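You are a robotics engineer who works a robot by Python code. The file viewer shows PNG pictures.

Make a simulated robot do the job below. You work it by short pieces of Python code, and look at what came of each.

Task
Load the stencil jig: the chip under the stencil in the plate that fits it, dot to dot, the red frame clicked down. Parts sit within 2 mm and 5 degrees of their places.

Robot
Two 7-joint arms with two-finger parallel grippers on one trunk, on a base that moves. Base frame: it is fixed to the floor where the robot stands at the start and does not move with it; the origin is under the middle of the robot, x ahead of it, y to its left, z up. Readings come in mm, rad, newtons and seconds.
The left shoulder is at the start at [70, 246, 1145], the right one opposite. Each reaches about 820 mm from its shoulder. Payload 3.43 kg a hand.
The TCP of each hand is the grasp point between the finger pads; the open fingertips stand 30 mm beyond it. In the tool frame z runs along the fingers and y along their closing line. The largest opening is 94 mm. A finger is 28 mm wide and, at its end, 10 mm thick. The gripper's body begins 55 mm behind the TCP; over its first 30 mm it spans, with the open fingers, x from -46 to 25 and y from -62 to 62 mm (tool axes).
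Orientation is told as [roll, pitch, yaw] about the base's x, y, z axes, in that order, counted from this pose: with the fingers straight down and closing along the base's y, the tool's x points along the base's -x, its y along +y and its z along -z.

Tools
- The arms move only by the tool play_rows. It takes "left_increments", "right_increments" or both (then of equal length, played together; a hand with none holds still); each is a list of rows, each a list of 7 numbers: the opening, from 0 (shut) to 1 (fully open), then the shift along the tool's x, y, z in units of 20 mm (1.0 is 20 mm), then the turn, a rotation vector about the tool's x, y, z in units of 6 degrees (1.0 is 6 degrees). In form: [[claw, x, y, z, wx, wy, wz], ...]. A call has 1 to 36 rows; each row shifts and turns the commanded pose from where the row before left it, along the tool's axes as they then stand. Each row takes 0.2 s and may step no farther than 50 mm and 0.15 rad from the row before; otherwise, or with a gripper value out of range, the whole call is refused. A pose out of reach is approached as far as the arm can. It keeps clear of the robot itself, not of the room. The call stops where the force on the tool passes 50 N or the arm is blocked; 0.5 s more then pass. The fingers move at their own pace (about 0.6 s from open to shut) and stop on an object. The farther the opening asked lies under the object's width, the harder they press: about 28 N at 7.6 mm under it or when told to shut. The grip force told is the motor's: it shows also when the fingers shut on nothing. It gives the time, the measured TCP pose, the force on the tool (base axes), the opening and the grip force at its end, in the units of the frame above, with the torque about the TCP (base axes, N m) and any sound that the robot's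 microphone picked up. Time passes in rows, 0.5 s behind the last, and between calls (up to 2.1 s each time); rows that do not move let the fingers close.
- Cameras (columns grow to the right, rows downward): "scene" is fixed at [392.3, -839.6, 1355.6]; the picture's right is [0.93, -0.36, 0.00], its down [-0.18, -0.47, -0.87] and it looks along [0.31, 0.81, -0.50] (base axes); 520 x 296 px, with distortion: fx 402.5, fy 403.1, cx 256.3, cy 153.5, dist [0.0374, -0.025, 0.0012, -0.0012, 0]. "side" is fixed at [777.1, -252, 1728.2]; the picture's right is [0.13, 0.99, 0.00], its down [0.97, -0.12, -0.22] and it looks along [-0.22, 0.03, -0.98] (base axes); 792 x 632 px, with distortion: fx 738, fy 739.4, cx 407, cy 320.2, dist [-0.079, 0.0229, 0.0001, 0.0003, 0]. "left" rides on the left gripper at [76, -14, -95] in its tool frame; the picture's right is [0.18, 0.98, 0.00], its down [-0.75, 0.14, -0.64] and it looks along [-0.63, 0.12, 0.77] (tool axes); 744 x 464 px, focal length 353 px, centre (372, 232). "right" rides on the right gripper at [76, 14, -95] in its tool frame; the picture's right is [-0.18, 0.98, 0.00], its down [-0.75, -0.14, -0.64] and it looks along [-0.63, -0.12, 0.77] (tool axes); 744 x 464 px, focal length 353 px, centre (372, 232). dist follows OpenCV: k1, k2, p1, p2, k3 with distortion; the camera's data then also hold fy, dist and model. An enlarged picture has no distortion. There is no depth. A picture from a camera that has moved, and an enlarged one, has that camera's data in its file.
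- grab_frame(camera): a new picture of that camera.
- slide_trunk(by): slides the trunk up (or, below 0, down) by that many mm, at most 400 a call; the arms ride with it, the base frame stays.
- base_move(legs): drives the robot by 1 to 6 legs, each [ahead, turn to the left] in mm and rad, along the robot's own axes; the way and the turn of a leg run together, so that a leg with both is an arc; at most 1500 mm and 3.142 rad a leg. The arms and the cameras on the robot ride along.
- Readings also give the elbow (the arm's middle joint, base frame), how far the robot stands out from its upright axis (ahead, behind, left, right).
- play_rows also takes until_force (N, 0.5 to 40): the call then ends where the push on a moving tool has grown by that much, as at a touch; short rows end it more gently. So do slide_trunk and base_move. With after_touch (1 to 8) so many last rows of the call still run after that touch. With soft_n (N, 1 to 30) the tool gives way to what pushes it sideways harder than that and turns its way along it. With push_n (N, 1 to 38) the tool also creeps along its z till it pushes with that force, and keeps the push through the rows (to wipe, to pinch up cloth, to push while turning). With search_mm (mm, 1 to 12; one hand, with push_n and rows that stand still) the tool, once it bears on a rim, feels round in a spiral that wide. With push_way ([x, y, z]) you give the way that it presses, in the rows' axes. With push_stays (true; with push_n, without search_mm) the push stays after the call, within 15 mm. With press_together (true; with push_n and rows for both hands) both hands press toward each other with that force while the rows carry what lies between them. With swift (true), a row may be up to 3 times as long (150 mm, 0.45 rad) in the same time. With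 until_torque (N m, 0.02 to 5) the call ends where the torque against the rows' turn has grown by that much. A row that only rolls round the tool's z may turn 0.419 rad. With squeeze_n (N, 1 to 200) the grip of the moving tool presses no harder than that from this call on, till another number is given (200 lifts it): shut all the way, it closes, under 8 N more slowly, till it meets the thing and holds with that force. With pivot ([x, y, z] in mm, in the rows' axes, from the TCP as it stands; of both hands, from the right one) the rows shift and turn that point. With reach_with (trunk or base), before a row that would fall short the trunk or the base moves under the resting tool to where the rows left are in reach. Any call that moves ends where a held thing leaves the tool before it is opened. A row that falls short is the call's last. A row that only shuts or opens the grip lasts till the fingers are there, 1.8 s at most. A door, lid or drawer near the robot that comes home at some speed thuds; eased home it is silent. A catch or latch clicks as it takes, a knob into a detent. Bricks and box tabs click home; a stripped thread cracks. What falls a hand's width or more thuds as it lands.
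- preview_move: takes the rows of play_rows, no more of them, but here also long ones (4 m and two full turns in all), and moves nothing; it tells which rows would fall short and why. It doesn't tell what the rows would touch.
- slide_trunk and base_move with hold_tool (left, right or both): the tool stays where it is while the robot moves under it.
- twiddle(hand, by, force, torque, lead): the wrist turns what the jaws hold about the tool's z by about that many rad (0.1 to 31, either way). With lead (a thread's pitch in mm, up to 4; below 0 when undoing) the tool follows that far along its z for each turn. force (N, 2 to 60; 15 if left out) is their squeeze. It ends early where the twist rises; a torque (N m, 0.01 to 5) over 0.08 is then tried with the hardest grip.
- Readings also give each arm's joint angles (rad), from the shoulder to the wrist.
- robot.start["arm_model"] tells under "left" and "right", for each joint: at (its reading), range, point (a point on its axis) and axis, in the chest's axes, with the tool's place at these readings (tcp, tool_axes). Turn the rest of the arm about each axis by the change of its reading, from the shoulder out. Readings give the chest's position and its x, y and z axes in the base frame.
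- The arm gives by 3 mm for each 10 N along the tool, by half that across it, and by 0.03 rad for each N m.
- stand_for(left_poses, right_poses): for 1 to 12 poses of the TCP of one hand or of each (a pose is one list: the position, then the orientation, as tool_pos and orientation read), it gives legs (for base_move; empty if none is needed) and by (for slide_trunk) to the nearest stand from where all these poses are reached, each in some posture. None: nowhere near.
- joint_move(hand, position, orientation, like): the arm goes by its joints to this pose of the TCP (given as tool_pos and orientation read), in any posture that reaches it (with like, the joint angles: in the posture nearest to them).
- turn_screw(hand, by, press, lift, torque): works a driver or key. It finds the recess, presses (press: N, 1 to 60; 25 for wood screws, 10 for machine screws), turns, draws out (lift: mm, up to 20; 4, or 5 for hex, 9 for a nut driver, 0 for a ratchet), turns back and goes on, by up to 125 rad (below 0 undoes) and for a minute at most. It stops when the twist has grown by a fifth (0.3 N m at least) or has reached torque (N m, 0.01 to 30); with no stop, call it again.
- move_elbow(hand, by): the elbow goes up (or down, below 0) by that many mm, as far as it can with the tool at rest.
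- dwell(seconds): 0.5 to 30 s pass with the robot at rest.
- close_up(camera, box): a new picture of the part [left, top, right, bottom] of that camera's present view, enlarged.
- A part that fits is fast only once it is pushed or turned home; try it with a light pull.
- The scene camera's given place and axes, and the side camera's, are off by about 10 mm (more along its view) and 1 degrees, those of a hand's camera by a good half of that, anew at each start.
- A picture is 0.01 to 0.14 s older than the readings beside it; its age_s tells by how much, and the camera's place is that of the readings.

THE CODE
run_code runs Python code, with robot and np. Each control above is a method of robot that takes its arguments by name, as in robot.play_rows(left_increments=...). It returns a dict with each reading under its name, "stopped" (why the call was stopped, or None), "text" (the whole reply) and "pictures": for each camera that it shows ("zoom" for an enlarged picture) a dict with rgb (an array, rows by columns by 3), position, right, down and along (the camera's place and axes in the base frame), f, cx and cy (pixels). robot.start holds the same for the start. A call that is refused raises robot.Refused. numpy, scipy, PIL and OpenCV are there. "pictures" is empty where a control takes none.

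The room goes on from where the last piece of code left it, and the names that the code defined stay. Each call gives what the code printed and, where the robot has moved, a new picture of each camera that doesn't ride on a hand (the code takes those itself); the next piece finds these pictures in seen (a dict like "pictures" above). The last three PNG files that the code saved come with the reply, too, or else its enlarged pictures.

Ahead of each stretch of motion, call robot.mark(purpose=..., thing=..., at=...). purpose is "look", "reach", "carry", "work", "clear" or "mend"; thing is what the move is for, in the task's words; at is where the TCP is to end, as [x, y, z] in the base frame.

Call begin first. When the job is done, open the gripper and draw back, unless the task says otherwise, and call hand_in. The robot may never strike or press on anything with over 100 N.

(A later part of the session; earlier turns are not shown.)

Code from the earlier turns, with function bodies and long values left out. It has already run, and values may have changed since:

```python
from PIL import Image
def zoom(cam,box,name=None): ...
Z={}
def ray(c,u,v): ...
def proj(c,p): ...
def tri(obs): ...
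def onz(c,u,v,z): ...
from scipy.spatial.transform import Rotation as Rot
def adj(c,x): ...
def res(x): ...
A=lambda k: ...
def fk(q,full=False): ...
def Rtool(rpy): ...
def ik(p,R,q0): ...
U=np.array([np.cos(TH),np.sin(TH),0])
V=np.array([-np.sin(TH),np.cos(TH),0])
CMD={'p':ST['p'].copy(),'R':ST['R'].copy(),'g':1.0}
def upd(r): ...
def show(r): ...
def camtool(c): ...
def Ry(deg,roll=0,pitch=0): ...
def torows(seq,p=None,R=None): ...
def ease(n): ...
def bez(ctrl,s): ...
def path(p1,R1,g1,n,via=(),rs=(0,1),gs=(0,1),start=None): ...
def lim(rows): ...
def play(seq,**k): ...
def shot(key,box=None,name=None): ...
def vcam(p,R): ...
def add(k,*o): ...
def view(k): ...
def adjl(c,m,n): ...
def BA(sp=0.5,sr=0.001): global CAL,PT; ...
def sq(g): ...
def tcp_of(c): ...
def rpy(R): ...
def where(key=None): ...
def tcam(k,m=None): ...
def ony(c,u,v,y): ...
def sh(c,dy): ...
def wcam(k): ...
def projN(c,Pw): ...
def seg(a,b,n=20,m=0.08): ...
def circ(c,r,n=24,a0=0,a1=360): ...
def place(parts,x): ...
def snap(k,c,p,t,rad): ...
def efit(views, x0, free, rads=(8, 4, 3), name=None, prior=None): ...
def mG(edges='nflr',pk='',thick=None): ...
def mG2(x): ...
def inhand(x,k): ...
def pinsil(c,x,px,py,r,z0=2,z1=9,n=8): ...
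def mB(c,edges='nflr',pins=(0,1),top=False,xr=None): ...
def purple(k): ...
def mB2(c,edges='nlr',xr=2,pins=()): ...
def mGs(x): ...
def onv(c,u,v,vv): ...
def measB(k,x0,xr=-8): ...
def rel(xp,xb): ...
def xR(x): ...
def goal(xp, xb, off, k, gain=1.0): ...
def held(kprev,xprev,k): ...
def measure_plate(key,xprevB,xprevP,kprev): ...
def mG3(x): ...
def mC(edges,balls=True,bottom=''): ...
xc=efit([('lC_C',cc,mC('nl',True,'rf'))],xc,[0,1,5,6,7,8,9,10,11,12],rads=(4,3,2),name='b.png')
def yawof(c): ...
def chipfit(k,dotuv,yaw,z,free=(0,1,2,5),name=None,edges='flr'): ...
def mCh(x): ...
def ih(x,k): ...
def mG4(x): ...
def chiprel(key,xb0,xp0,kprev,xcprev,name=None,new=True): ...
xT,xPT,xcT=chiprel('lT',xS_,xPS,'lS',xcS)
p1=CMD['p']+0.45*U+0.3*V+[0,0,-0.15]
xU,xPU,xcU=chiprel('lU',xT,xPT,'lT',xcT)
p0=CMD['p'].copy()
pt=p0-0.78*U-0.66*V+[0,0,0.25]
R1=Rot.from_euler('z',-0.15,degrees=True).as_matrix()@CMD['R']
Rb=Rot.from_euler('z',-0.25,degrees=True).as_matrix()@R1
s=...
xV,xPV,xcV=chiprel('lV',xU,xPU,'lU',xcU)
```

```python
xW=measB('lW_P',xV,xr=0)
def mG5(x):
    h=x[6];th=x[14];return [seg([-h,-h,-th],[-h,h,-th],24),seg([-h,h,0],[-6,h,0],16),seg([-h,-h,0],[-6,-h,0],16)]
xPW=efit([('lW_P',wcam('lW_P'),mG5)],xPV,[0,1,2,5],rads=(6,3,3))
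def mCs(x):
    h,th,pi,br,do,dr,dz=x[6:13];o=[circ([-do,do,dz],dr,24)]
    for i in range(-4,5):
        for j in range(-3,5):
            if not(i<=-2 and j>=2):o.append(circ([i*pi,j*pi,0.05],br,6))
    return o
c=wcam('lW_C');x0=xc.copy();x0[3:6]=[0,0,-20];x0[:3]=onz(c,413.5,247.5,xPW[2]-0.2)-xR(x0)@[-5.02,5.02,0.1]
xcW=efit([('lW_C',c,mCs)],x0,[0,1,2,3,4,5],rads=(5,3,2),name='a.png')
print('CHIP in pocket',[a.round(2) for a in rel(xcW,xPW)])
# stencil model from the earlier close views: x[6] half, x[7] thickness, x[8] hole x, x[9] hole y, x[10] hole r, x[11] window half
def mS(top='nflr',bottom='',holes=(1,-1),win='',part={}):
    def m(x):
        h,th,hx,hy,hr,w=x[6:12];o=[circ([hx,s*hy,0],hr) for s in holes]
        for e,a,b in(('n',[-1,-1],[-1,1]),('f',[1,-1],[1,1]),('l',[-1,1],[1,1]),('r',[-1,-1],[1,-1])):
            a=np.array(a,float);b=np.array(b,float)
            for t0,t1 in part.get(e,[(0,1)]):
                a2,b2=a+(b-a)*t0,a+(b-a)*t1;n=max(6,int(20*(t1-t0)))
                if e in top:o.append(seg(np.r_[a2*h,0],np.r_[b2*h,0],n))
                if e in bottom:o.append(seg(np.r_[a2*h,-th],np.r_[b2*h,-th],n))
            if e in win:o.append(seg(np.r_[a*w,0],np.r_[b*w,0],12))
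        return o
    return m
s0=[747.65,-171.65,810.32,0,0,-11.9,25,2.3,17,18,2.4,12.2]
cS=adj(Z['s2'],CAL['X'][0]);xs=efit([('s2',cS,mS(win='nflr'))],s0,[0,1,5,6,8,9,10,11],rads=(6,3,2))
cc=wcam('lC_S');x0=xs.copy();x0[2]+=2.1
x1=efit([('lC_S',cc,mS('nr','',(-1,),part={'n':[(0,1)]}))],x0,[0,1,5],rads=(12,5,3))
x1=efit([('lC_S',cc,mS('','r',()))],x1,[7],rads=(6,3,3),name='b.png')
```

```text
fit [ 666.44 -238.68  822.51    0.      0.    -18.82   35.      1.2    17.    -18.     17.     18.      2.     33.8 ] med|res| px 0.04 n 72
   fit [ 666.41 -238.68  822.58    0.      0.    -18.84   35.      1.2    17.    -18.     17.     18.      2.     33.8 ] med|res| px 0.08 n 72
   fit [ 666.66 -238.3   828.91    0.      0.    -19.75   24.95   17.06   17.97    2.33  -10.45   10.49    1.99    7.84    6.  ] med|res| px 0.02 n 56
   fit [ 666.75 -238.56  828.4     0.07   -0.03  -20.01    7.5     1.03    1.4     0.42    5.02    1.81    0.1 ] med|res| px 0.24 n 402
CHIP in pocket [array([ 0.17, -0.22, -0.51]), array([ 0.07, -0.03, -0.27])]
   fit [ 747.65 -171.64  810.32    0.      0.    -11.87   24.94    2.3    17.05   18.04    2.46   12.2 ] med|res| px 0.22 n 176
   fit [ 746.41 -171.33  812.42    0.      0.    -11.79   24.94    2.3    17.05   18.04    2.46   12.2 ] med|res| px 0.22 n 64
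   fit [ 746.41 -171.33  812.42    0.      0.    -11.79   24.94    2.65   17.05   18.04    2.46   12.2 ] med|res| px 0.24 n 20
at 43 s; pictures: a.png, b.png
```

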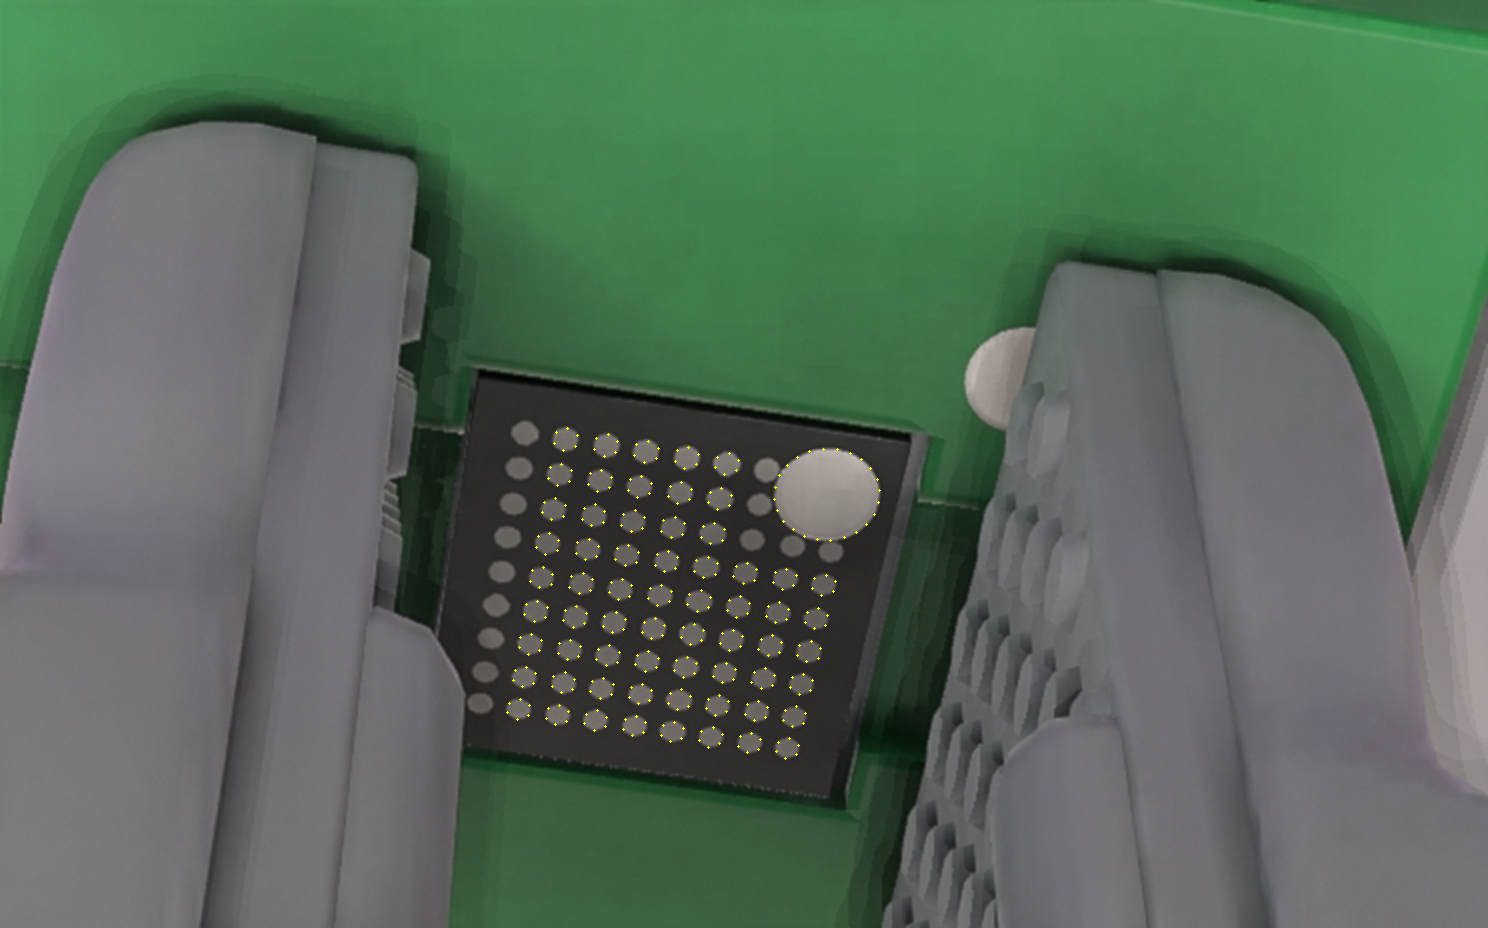

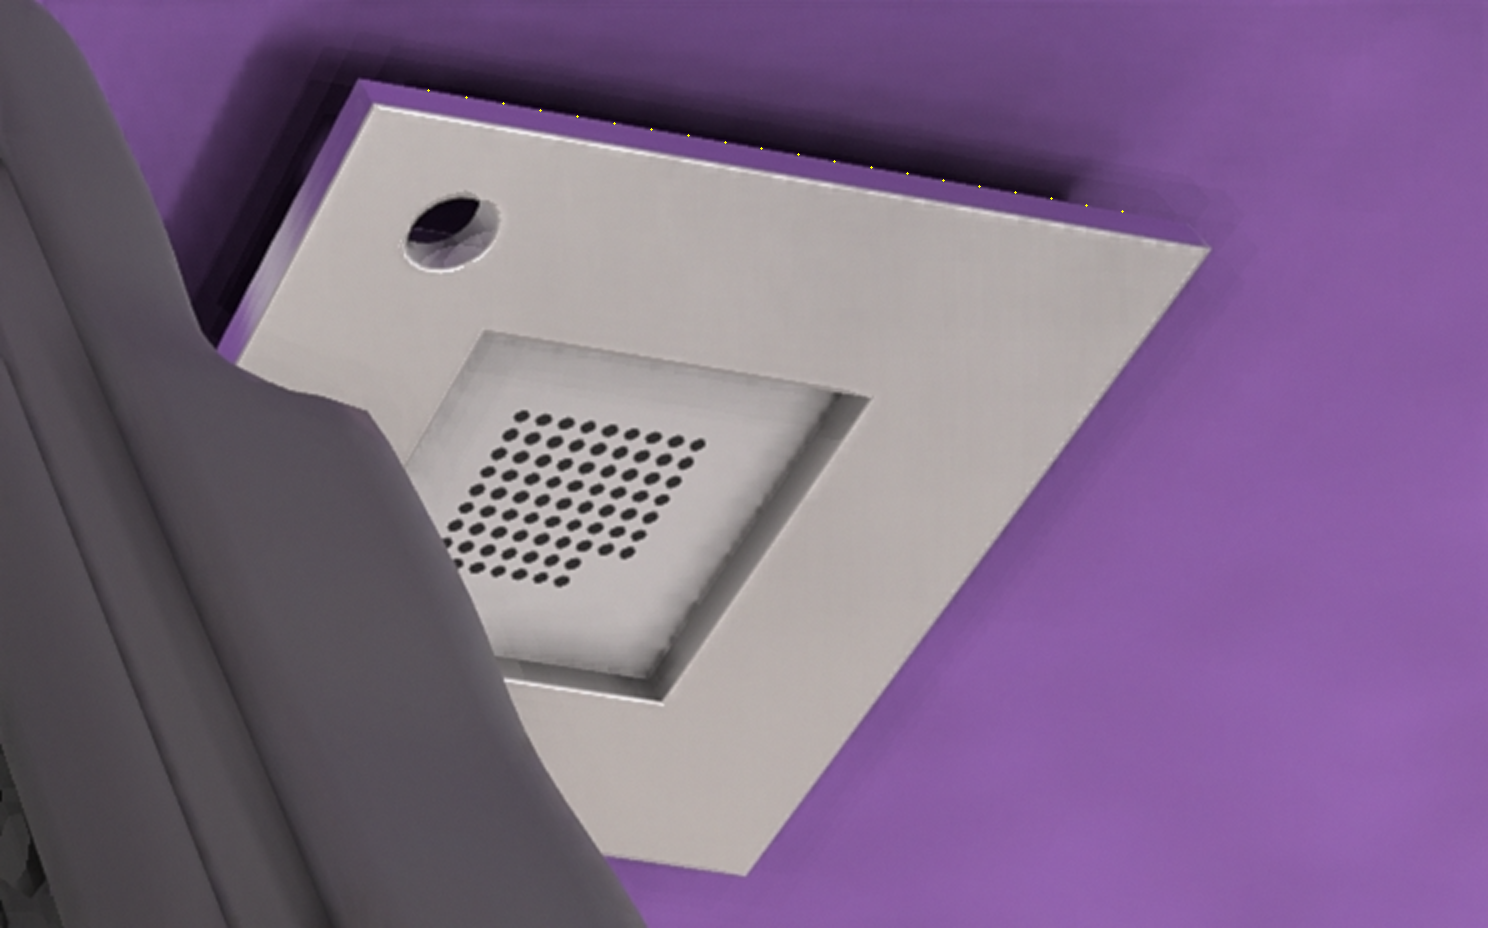

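```python
xs[7]=2.65
p0=CMD['p'].copy();p1=np.array([747.2,-171.5,854.5])
robot.mark(purpose='reach',thing='stencil',at=p1.tolist())
s=path(p1,Ry(-11.85),0.70,12,via=[p0+[0,0,30],p0+[8,6,38],p1+[-12,-10,42]],rs=(0.1,0.9),gs=(0.15,0.7));print(lim(torows(s)));print(np.array([np.r_[q[0],(q[1]-p0)@np.c_[U,V],q[1][2]-30] for q in s]).round(1))
r=play(s);where('lX');shot('lX_S',[270,85,500,228],'a.png');shot('lX0',name='b.png')
```

```text
(np.float64(18.84558401510573), np.float64(0.020130510811170108))
[[  0.2   0.1   0.1 835.1]
 [  0.2   0.5   0.7 841.4]
 [  0.2   1.8   2.7 848.3]
 [  0.3   4.9   7.3 854.5]
 [  0.4  10.4  15.5 859. ]
 [  0.5  18.3  27.5 860.9]
 [  0.6  28.1  42.3 859.6]
 [  0.7  38.2  57.6 855. ]
 [  0.7  46.9  70.9 847.9]
 [  0.7  53.2  80.5 839.2]
 [  0.7  56.8  86.2 830.9]
 [  0.7  58.4  88.8 824.5]]
t 45.6 stop None pos [747.7, -171.3, 852.6] rpy deg [  0.23  -0.06 -11.97] F [0.3, 0.7, 0.0] T [0.0, 0.01, -0.04] w 65.2 gf 0.1
   q [2.402, 0.346, -0.182, 1.876, -0.133, -0.565, 0.677] el [608.5, -55.8, 1326.1] chest [163.7, -75.0, 1145.6]
   | left joints allow a turn about the tool's z of: [4.538, -3.142]
   meas-cmd [ 0.5  0.2 -1.9] [ 0.21 -0.1  -0.12]
   cam-TCP [ 748.74 -171.24  853.31] [  0.24  -0.04 -12.02]  minus cmd [ 1.54  0.26 -1.19] [ 0.23 -0.09 -0.17]
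at 46 s; pictures: scene, side, a.png, b.png
```

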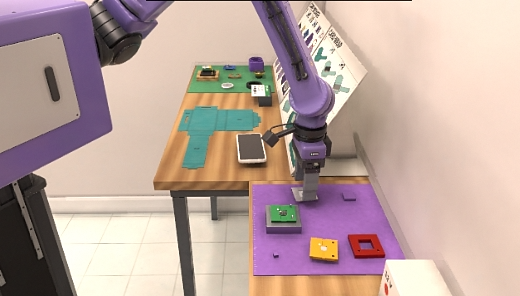

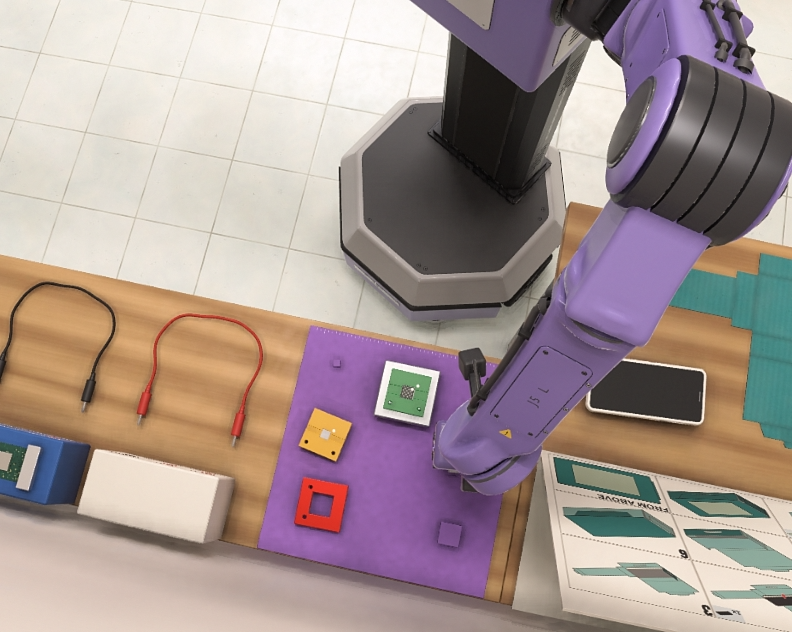

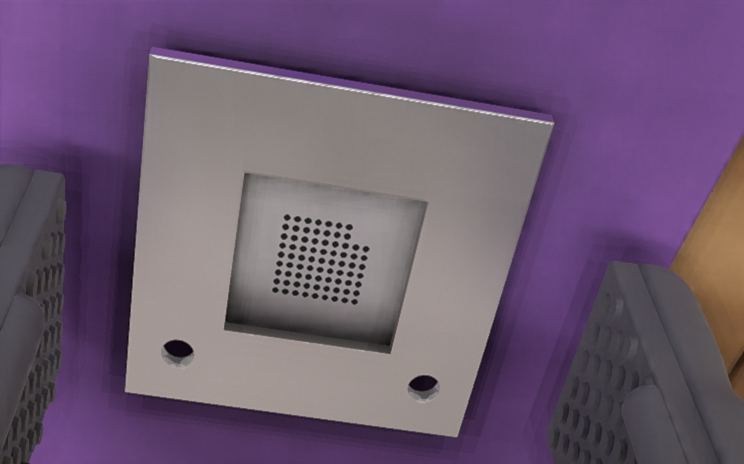

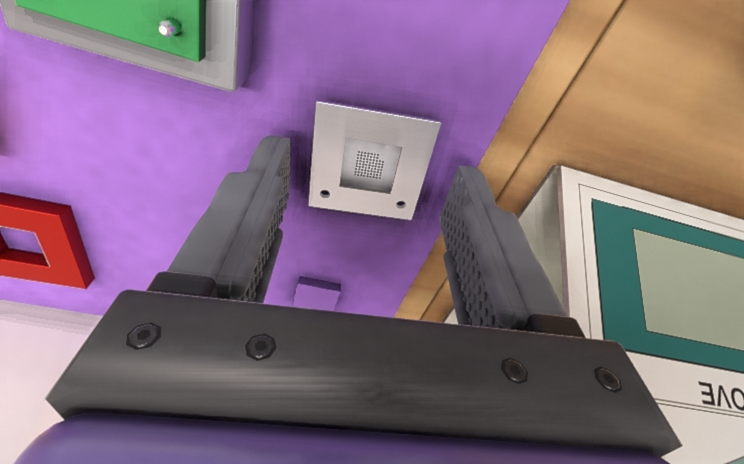

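```python
Z['sX']=zoom('side',[342,342,474,447],'b.png')
def fitS(k,x0,free,top='nflr',part={},name=None,rads=(14,6,3)):
    return efit([(purple(k),wcam(k),mS(top,'',(),part=part))],x0,free,rads=rads,name=name)
x0=xs.copy();x0[:3]=[748,-171.5,812.4]
xsX=fitS('lX_S',x0,[0,1,5]);xsX=fitS('lX_S',xsX,[0,1,2,5],rads=(6,3));ih(xsX,'lX')
x6=fitS('lX_S',xsX,[0,1,2,3,4,5],rads=(6,3));ih(x6,'lX')
def mAp(x):
    return [circ([i*1.4,j*1.4,-x[7]],0.45,6) for i in range(-4,5) for j in range(-4,5) if not(i<=-3 and j>=3)]
xap=efit([('lX_S',wcam('lX_S'),mAp)],xsX,[7],rads=(4,3),name='a.png')
```

```text
fit [ 749.28 -172.03  812.4     0.      0.    -12.     24.94    2.65   17.05   18.04    2.46   12.2 ] med|res| px 0.17 n 40
   fit [ 748.54 -171.69  814.56    0.      0.    -11.94   24.94    2.65   17.05   18.04    2.46   12.2 ] med|res| px 0.15 n 80
   in hand [ 0.13 -0.65 38.75] [-0.24  0.04  0.08]
   fit [ 748.62 -171.7   814.4     0.03   -0.26  -11.94   24.94    2.65   17.05   18.04    2.46   12.2 ] med|res| px 0.21 n 80
   in hand [ 0.05 -0.64 38.91] [-0.21 -0.22  0.08]
   fit [ 748.54 -171.69  814.56    0.      0.    -11.94   24.94    2.2    17.05   18.04    2.46   12.2 ] med|res| px 0.44 n 454
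at 46 s; pictures: b.png, a.png
```

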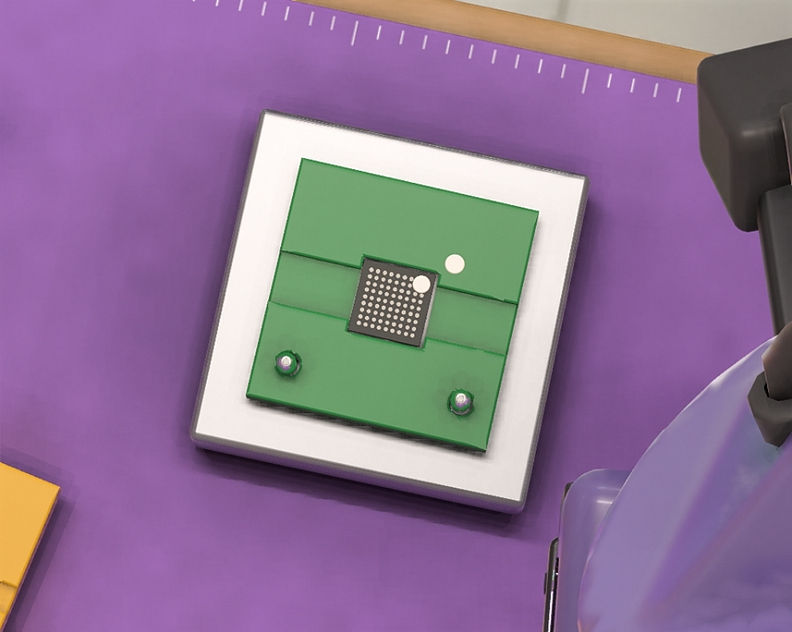

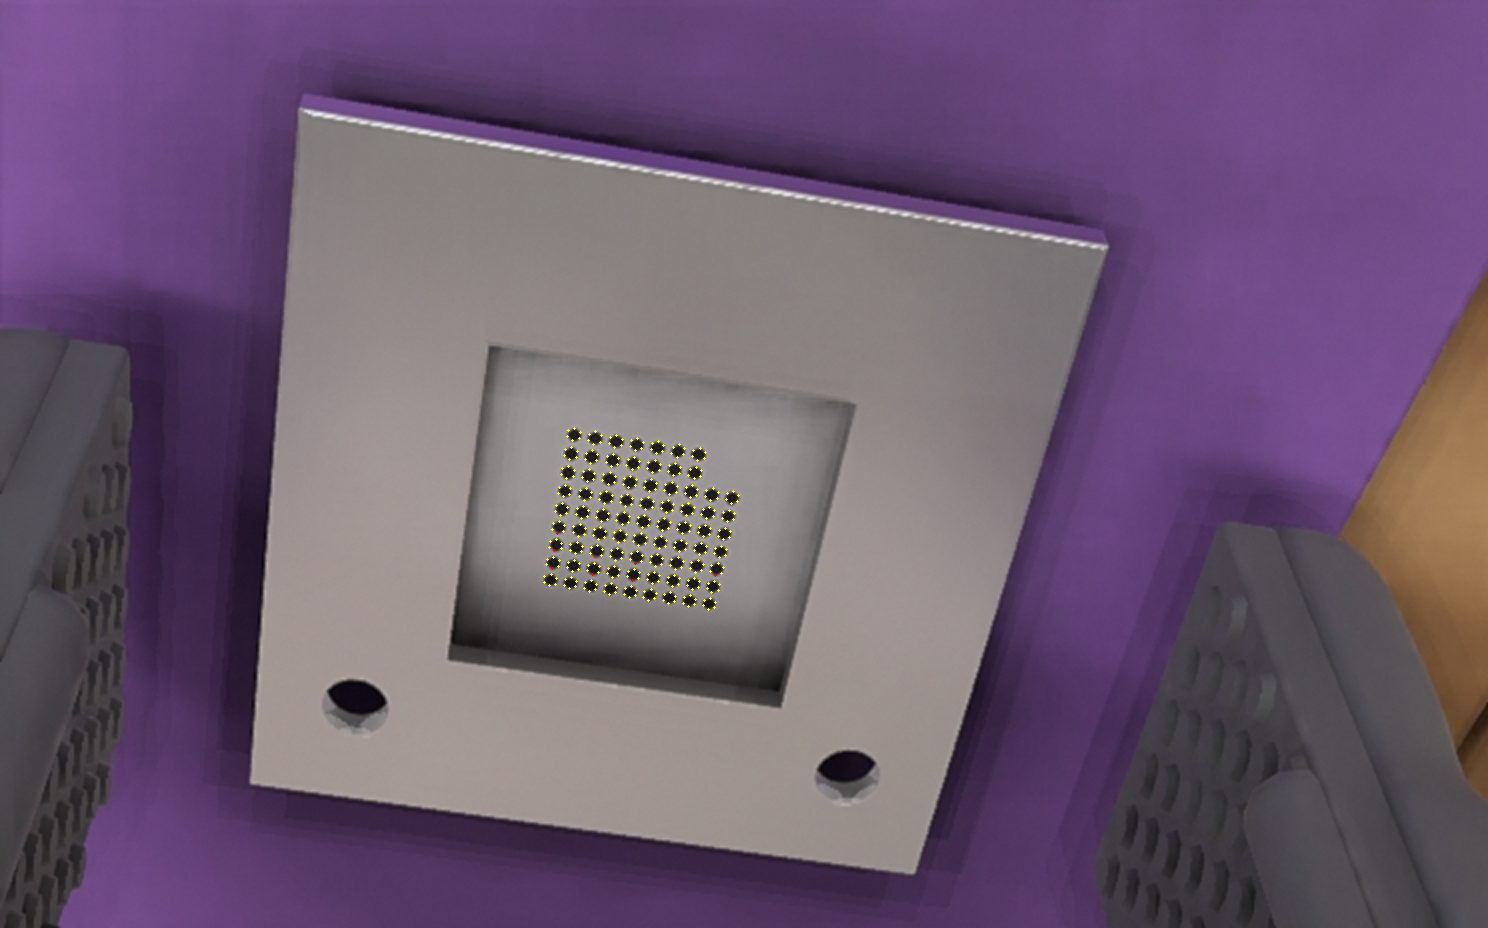

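```python
p,R=tcp_of(Z['lX']);p1=CMD['p']+R@np.array([0,-0.45,0])+[0,0,-12.5];R1=Rot.from_rotvec(np.radians([-0.15,0.05,0.05])).as_matrix()@CMD['R']
robot.mark(purpose='reach',thing='stencil',at=[748,-171.7,841])
s=path(p1,R1,0.60,4)+[(0.60,p1,R1),(0.0,p1,R1),(0.0,p1,R1)]
r=play(s,squeeze_n=14);where('lY');shot('lY_S',[260,110,490,253],'a.png');zoom('scene',[270,172,356,221],'b.png')
x0=xsX.copy()
PS={'l':[(0.0,0.2),(0.82,1)],'r':[(0,0.15),(0.88,1)]}
xsY=fitS('lY_S',x0,[0,1,2,5],part=PS,rads=(20,10,4));xsY=fitS('lY_S',xsY,[0,1,2,3,4,5],part=PS,rads=(8,4,3),name='c.png');ih(xsY,'lY')
```

```text
t 47.7 stop None pos [747.7, -172.5, 841.6] rpy deg [ -0.23  -0.06 -11.97] F [0.2, -0.4, 0.5] T [0.03, -0.01, -0.02] w 49.1 gf 13.7
   q [2.361, 0.353, -0.171, 1.861, -0.138, -0.536, 0.667] el [614.8, -60.4, 1315.9] chest [163.5, -74.9, 1145.6]
   | left joints allow a turn about the tool's z of: [4.538, -3.142]
   meas-cmd [ 0.59 -0.56 -0.4 ] [-0.09 -0.06 -0.17]
   cam-TCP [ 747.27 -172.7   839.92] [ -0.06   0.12 -11.97]  minus cmd [ 0.17 -0.76 -2.08] [ 0.12  0.08 -0.17]
   fit [ 747.02 -172.71  813.28    0.      0.    -11.69   24.94    2.65   17.05   18.04    2.46   12.2 ] med|res| px 0.73 n 64
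   fit [ 746.9  -172.57  813.57   -1.69   -0.1   -11.81   24.94    2.65   17.05   18.04    2.46   12.2 ] med|res| px 0.05 n 64
   in hand [ 0.34  0.08 26.35] [-1.64 -0.23  0.15]
at 48 s; pictures: scene, side, a.png, b.png, c.png
```

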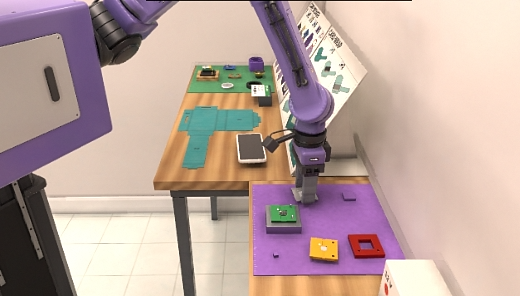

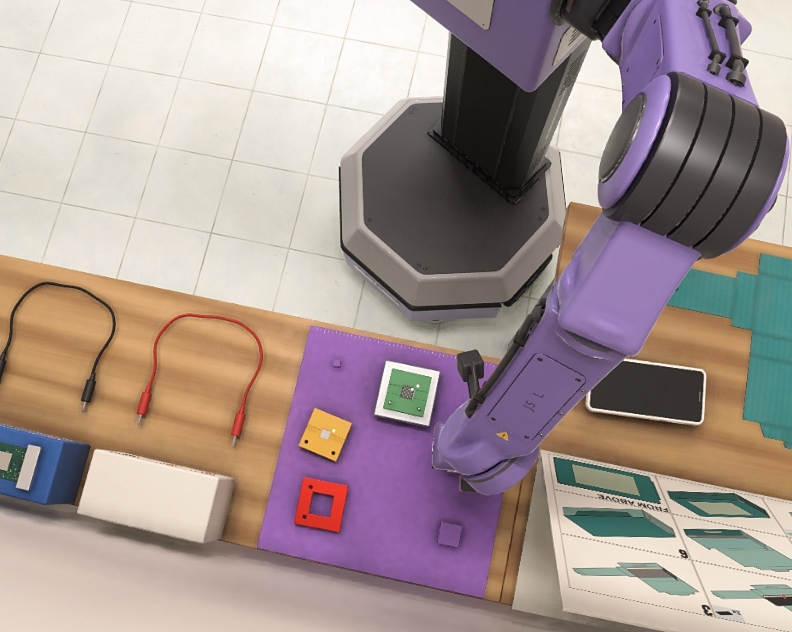

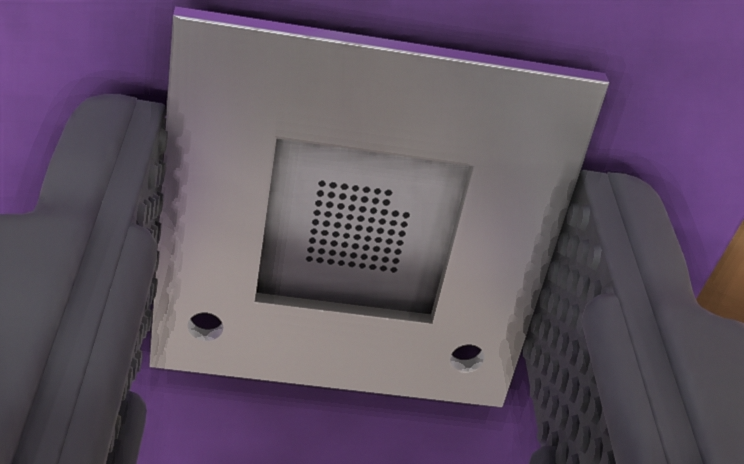

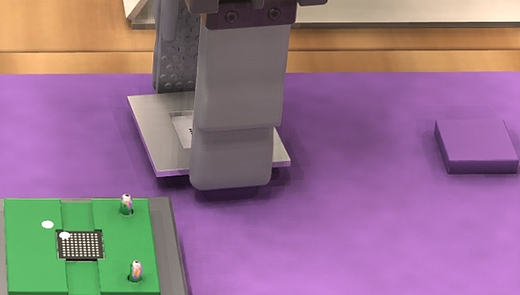

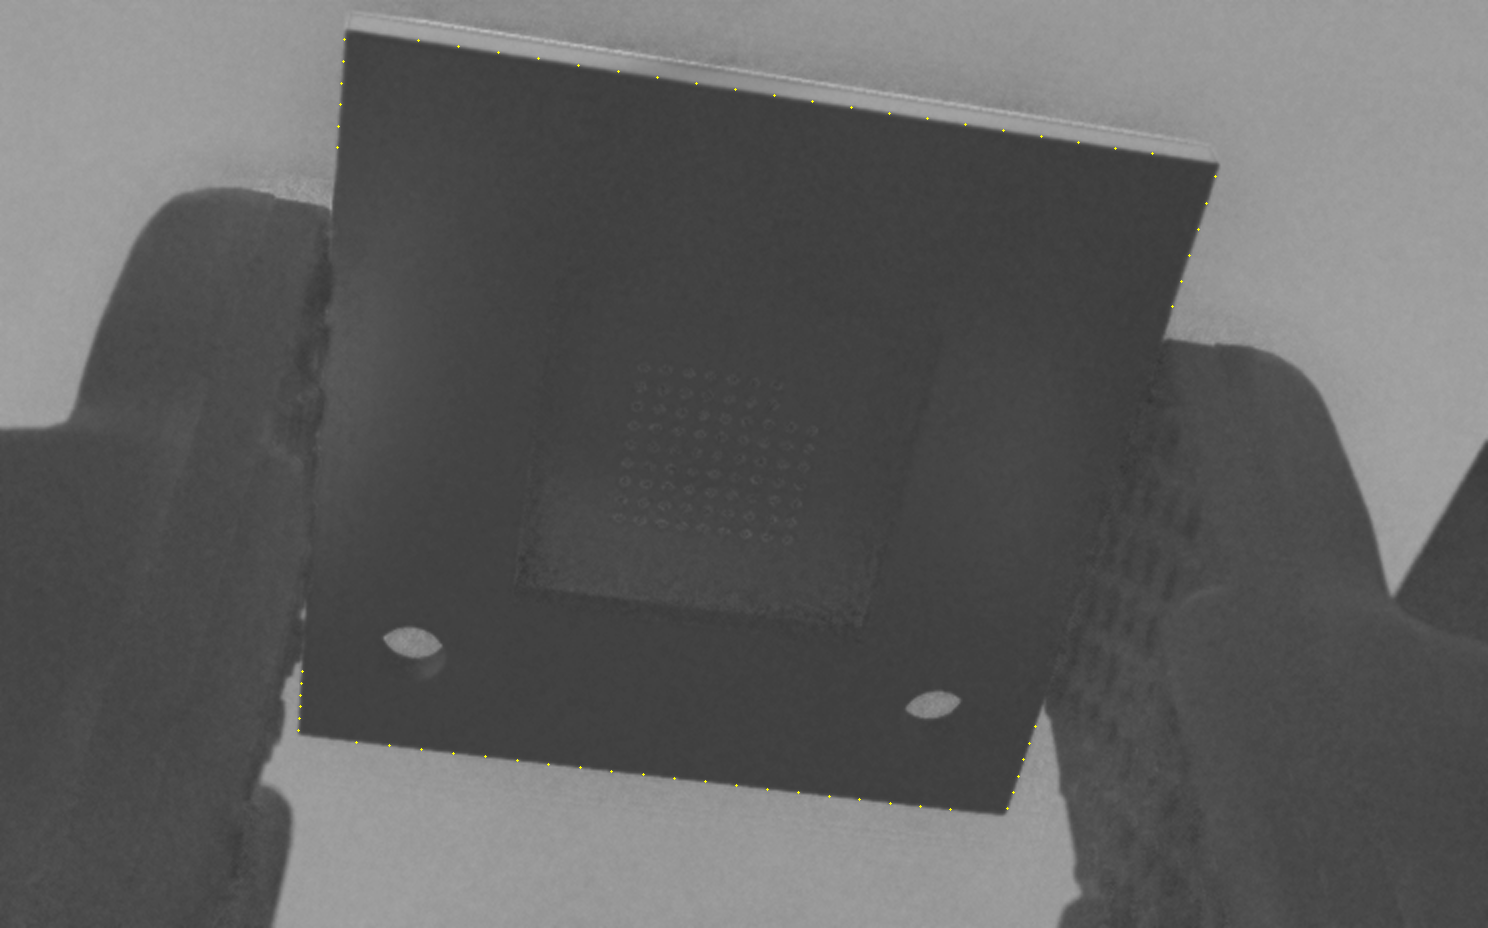

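```python
t,Rr=inhand(xsY,'lY');JB=np.array([666.3,-238.7,823.5]);Rd=Rot.from_euler('z',-18.85,degrees=True).as_matrix();R1=Rd@Rr.T
p1=JB+[0,0,21.5]-R1@t+[0,0,0.7];p0=CMD['p'].copy();print(p1,rpy(R1))
robot.mark(purpose='carry',thing='stencil',at=p1.round(1).tolist())
s=path(p1,R1,0.0,13,via=[p0+[0,0,30],p0+[-8,-6,52],p1+[10,8,14]],rs=(0.1,0.9));print(lim(torows(s)));print(np.array([np.r_[(q[1]-JB)@np.c_[U,V],q[1][2]-30] for q in s]).round(1))
r=play(s)
def mSa(x):
    w=x[11];return [circ([i*1.4,j*1.4,-2.2],0.45,6) for i in range(-4,5,2) for j in range(-4,5,2) if not(i<=-3 and j>=3)]+[seg([-w,-w,0],[-w,w,0],12),circ([x[8],x[9],0],x[10],12,110,250),circ([x[8],-x[9],0],x[10],12,110,250),seg([25,-25,0],[25,25,0],20)]
xaY=efit([('lY_S',wcam('lY_S'),mSa)],xsY,[0,1,2,3,4,5],rads=(3,3));ih(xaY,'lY')
def stenrel(key,xb0,name=None):
    where(key);shot(key+'_S',[260,110,490,253]);shot(key+'_B',[250,45,500,201])
    xb_=measB(key+'_B',xb0,xr=-12)
    xa_=efit([(key+'_S',wcam(key+'_S'),mSa)],held('lY',xaY,key),[0,1,2,3,4,5],rads=(4,3,3),name=name);ih(xa_,key)
    xs_=held('lY',xsY,key);print('STENCIL over jig',[a.round(2) for a in rel(xs_,xb_)],[a.round(2) for a in rel(xa_,xb_)]);return xb_,xs_
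x0=xW.copy();x0[:3]=JB
xZ,xsZ=stenrel('lZ',x0,'a.png');Image.fromarray(Z['lZ_B']['rgb']).save('b.png');zoom('scene',[250,185,336,234],'c.png')
```

```text
[ 666.44924357 -239.62933344  872.03608912] [  1.63824133   0.2302901  -18.99794222]
(np.float64(17.010967550022), np.float64(0.017052707468139937))
[[ 55.2  89.  816.3]
 [ 54.9  88.5 822.5]
 [ 53.9  86.9 829.9]
 [ 51.7  83.4 837.6]
 [ 47.7  76.8 844.7]
 [ 41.5  66.8 850. ]
 [ 33.6  53.7 853.1]
 [ 24.8  39.2 853.8]
 [ 16.4  25.2 852.4]
 [  9.4  13.7 849.8]
 [  4.5   5.7 846.8]
 [  1.7   1.2 844. ]
 [  0.4  -0.8 842. ]]
t 50.7 stop None pos [665.3, -239.5, 871.4] rpy deg [  1.49   0.   -19.14] F [-0.3, -0.1, 1.0] T [-0.02, 0.02, 0.01] w 49.1 gf 12.6
   q [2.443, 0.105, -0.01, 1.979, -0.068, -0.559, 0.784] el [551.9, -109.2, 1343.9] chest [163.6, -75.0, 1145.6]
   | left joints allow a turn about the tool's z of: [4.712, -2.443]
   meas-cmd [-1.15  0.13 -0.64] [-0.22 -0.17 -0.14]
   fit [ 747.33 -172.59  812.87   -1.74   -0.13  -11.84   24.94    2.65   17.05   18.04    2.46   12.2 ] med|res| px 0.26 n 199
   in hand [-0.09  0.15 27.05] [-1.68 -0.25  0.13]
   cam-TCP [ 665.85 -240.22  870.57] [  1.57   0.04 -19.08]  minus cmd [-0.6  -0.59 -1.47] [-0.13 -0.15 -0.09]
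   fit [ 666.39 -238.72  823.5     0.      0.    -18.77   35.      1.2    17.    -18.     17.     18.      2.     33.8 ] med|res| px 0.26 n 72
   fit [ 666.59 -238.87  822.65    0.      0.    -18.79   35.      1.2    17.    -18.     17.     18.      2.     33.8 ] med|res| px 0.09 n 72
   fit [ 666.31 -239.41  843.38   -0.16   -0.23  -19.     24.94    2.65   17.05   18.04    2.46   12.2 ] med|res| px 0.25 n 200
   in hand [-0.19  0.17 27.2 ] [-1.73 -0.27  0.09]
STENCIL over jig [array([-0.62, -0.72, 21.58]), array([-0.07, -0.19, -0.15])] [array([-0.09, -0.6 , 20.73]), array([-0.16, -0.23, -0.22])]
at 51 s; pictures: scene, side, a.png, b.png, c.png
```

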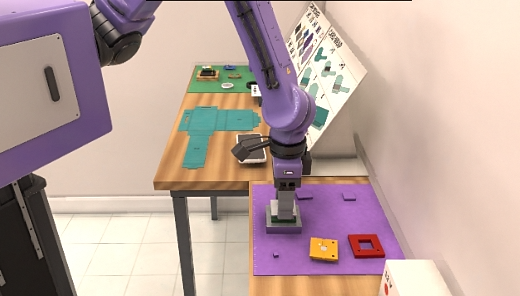

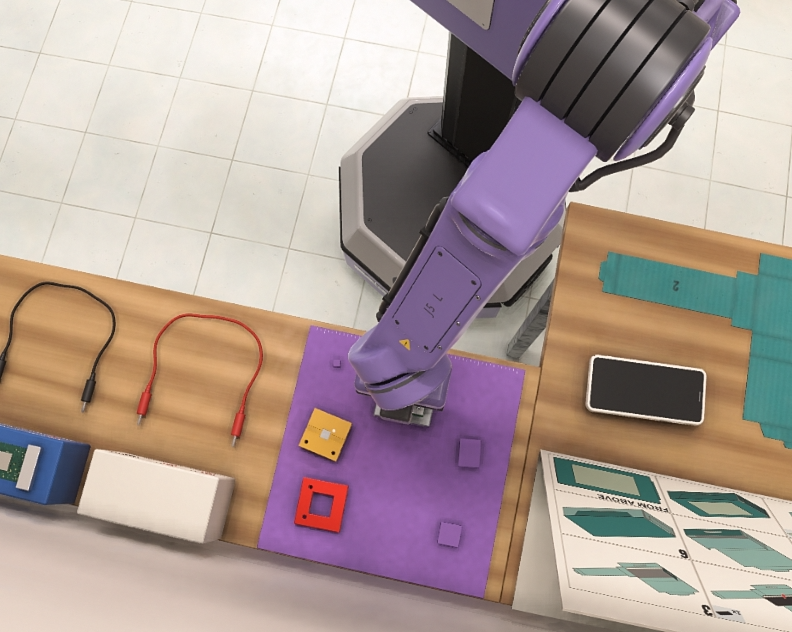

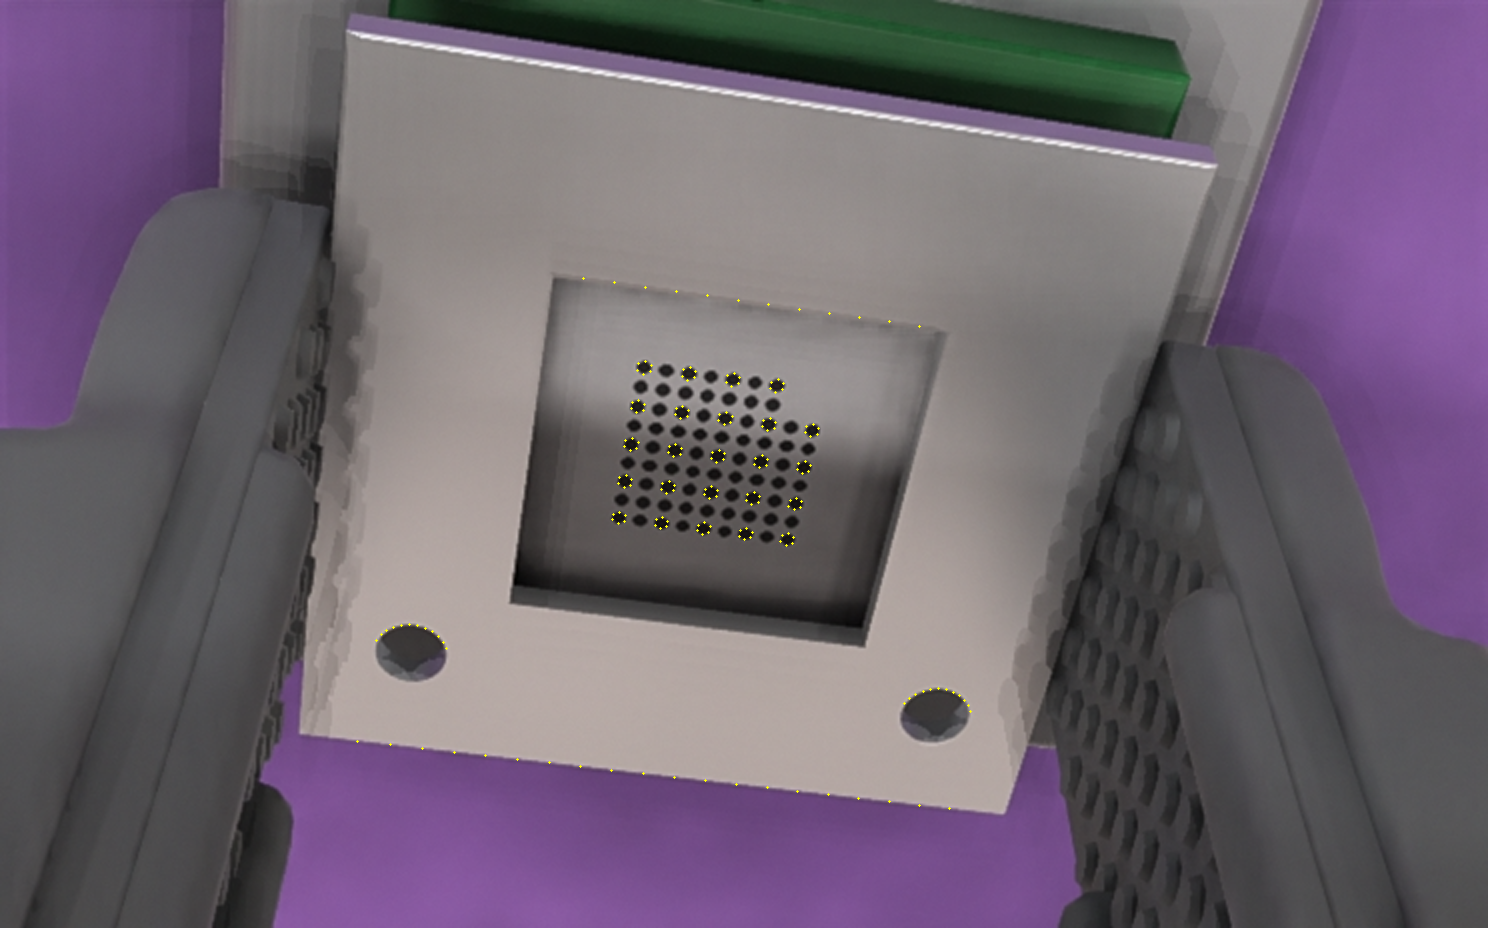

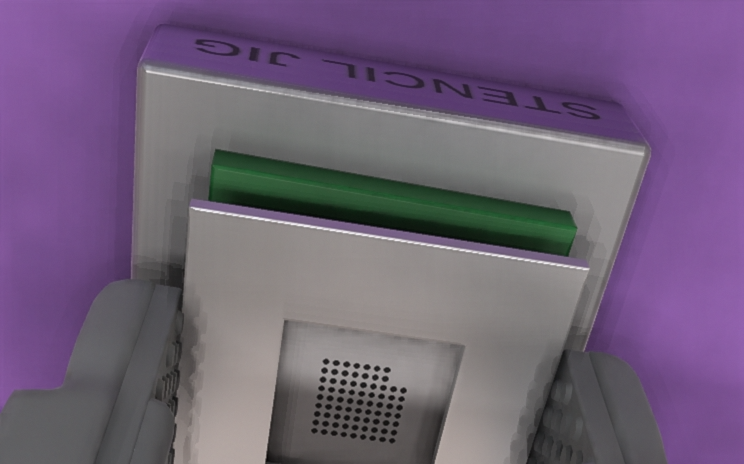

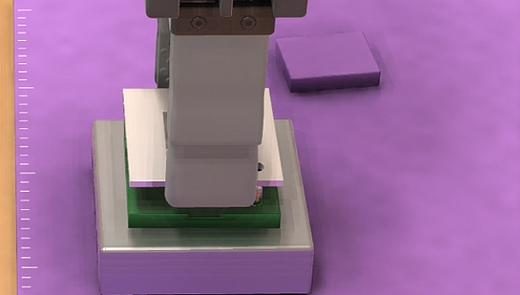

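```python
p0=CMD['p'].copy();d=0.15*U+0.4*V;R1=Rot.from_euler('z',0.1,degrees=True).as_matrix()@CMD['R']
robot.mark(purpose='carry',thing='stencil',at=[666.3,-239.3,858.7])
s=[(0.0,p0+d+[0,0,-z],R1) for z in [1.5,3.5,5,6.5,8.5,10.3,11.6,12.6,13.4,14.2]]
r=play(s,until_force=5)
xA,xsA=stenrel('lAA',xZ,'a.png');zoom('scene',[250,185,336,234],'c.png')
```

```text
t 53.1 stop None pos [667.3, -239.2, 859.5] rpy deg [  1.49   0.   -19.19] F [0.0, -1.2, 3.0] T [0.0, 0.0, -0.02] w 49.2 gf 13.1
   q [2.407, 0.106, -0.014, 1.969, -0.077, -0.525, 0.771] el [559.6, -108.6, 1339.6] chest [163.4, -75.3, 1145.7]
   | left joints allow a turn about the tool's z of: [4.712, -2.618]
   meas-cmd [0.58 0.1  1.66] [-0.22 -0.17 -0.3 ]
   cam-TCP [ 665.86 -238.85  858.8 ] [  1.53   0.08 -19.16]  minus cmd [-0.86  0.45  0.97] [-0.15 -0.1  -0.26]
   fit [ 666.23 -238.02  822.65    0.      0.    -18.8    35.      1.2    17.    -18.     17.     18.      2.     33.8 ] med|res| px 0.5 n 72
   fit [ 666.   -238.13  823.23    0.      0.    -18.81   35.      1.2    17.    -18.     17.     18.      2.     33.8 ] med|res| px 0.06 n 72
   fit [ 666.35 -238.07  831.58   -0.04   -0.22  -19.07   24.94    2.65   17.05   18.04    2.46   12.2 ] med|res| px 0.25 n 200
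   in hand [-0.25  0.17 27.24] [-1.57 -0.3   0.09]
STENCIL over jig [array([-0.27,  0.06,  9.23]), array([-0.11, -0.15, -0.2 ])] [array([0.31, 0.17, 8.35]), array([-0.04, -0.22, -0.26])]
at 53 s; pictures: scene, side, a.png, c.png
```

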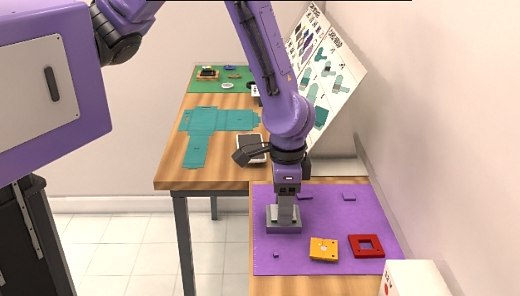

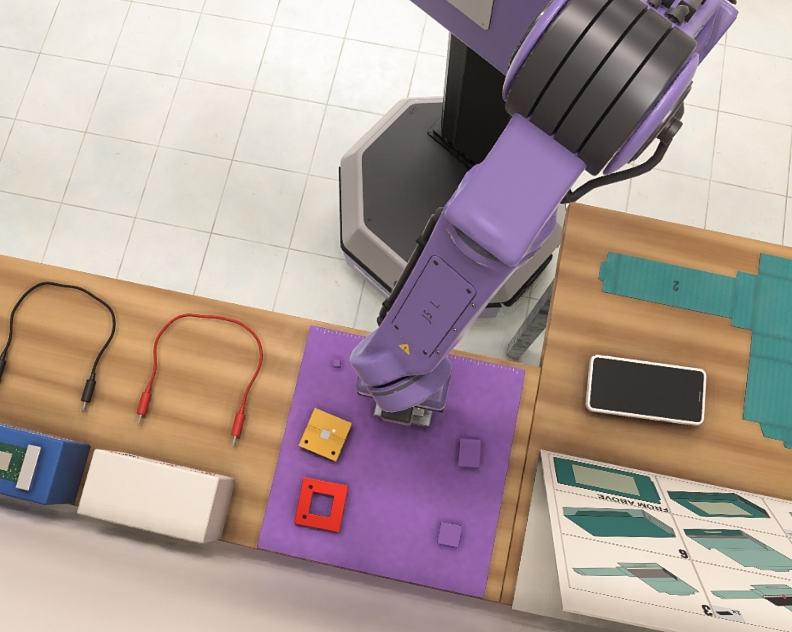

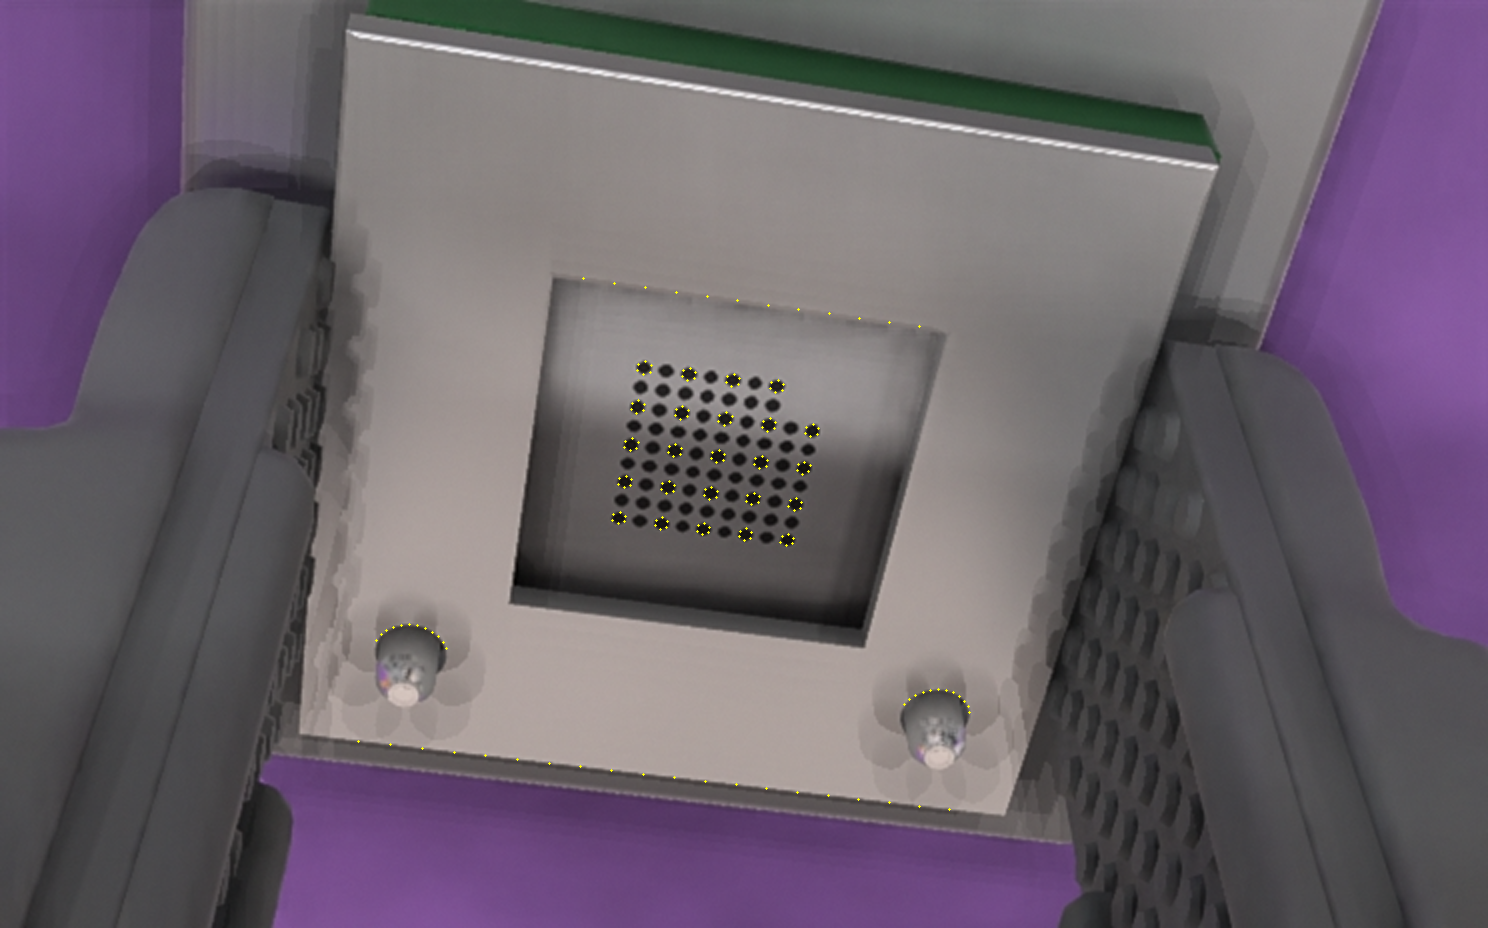

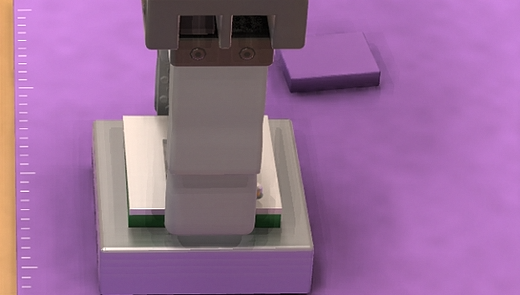

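```python
p0=CMD['p'].copy();Rn=CMD['R']
robot.mark(purpose='clear',thing='stencil',at=[668,-241,880])
s=[(0.58,p0+[0,0,0.9],Rn),(0.64,p0+[0,0,1.8],Rn),(0.68,p0+[0,0,5],Rn)]
s+=path(np.array([668,-241,880.]),Ry(-21),0.72,3,via=[p0+[0,0,16]],start=(s[-1][1],Rn,0.68))
r=play(s);where('lAB');shot('lAB_B',[250,25,510,187],'a.png')
p0=CMD['p'].copy();p1=np.array([787.2,-358.6,856.])
robot.mark(purpose='reach',thing='red frame',at=p1.tolist())
s=path(p1,Ry(-107.33),0.78,17,via=[p0+[25,-25,16],p1+[-15,15,38]],rs=(0,0.92));print(lim(torows(s)))
r=play(s);where('lAC');shot('lAC_R',[260,80,510,236],'b.png');Z['sAC']=zoom('side',[342,342,474,447],'c.png')
```

```text
t 55.4 stop None pos [665.7, -240.3, 879.4] rpy deg [  0.06   0.11 -21.08] F [-0.5, 0.0, -0.7] T [-0.01, -0.03, -0.01] w 67.4 gf 0.0
   q [2.475, 0.152, -0.002, 1.993, -0.112, -0.569, 0.771] el [558.9, -93.3, 1352.6] chest [163.6, -75.0, 1145.3]
   | left joints allow a turn about the tool's z of: [4.712, -2.618]
   meas-cmd [-2.3  0.7 -0.6] [ 0.09  0.09 -0.08]
   cam-TCP [ 665.59 -240.27  879.07] [  0.07   0.11 -21.08]  minus cmd [-2.41  0.73 -0.93] [ 0.11  0.08 -0.08]
(np.float64(16.868976033601616), np.float64(0.13194262696724235))
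t 59.3 stop None pos [786.6, -359.5, 855.3] rpy deg [  -0.11    0.11 -107.31] F [-0.1, -0.7, -0.2] T [0.01, 0.01, -0.02] w 72.6 gf 0.1
   q [1.934, 0.365, 0.429, 1.115, -0.353, -1.133, -0.466] el [641.7, -111.9, 1216.0] chest [163.7, -75.1, 1145.3]
   | left joints allow a turn about the tool's z of: [2.793, -4.014]
   meas-cmd [-0.6 -0.9 -0.7] [0.14 0.08 0.02]
   cam-TCP [ 786.89 -357.83  855.38] [  -0.11    0.07 -107.28]  minus cmd [-0.31  0.77 -0.62] [0.1  0.08 0.05]
at 59 s; pictures: scene, side, a.png, b.png, c.png
```

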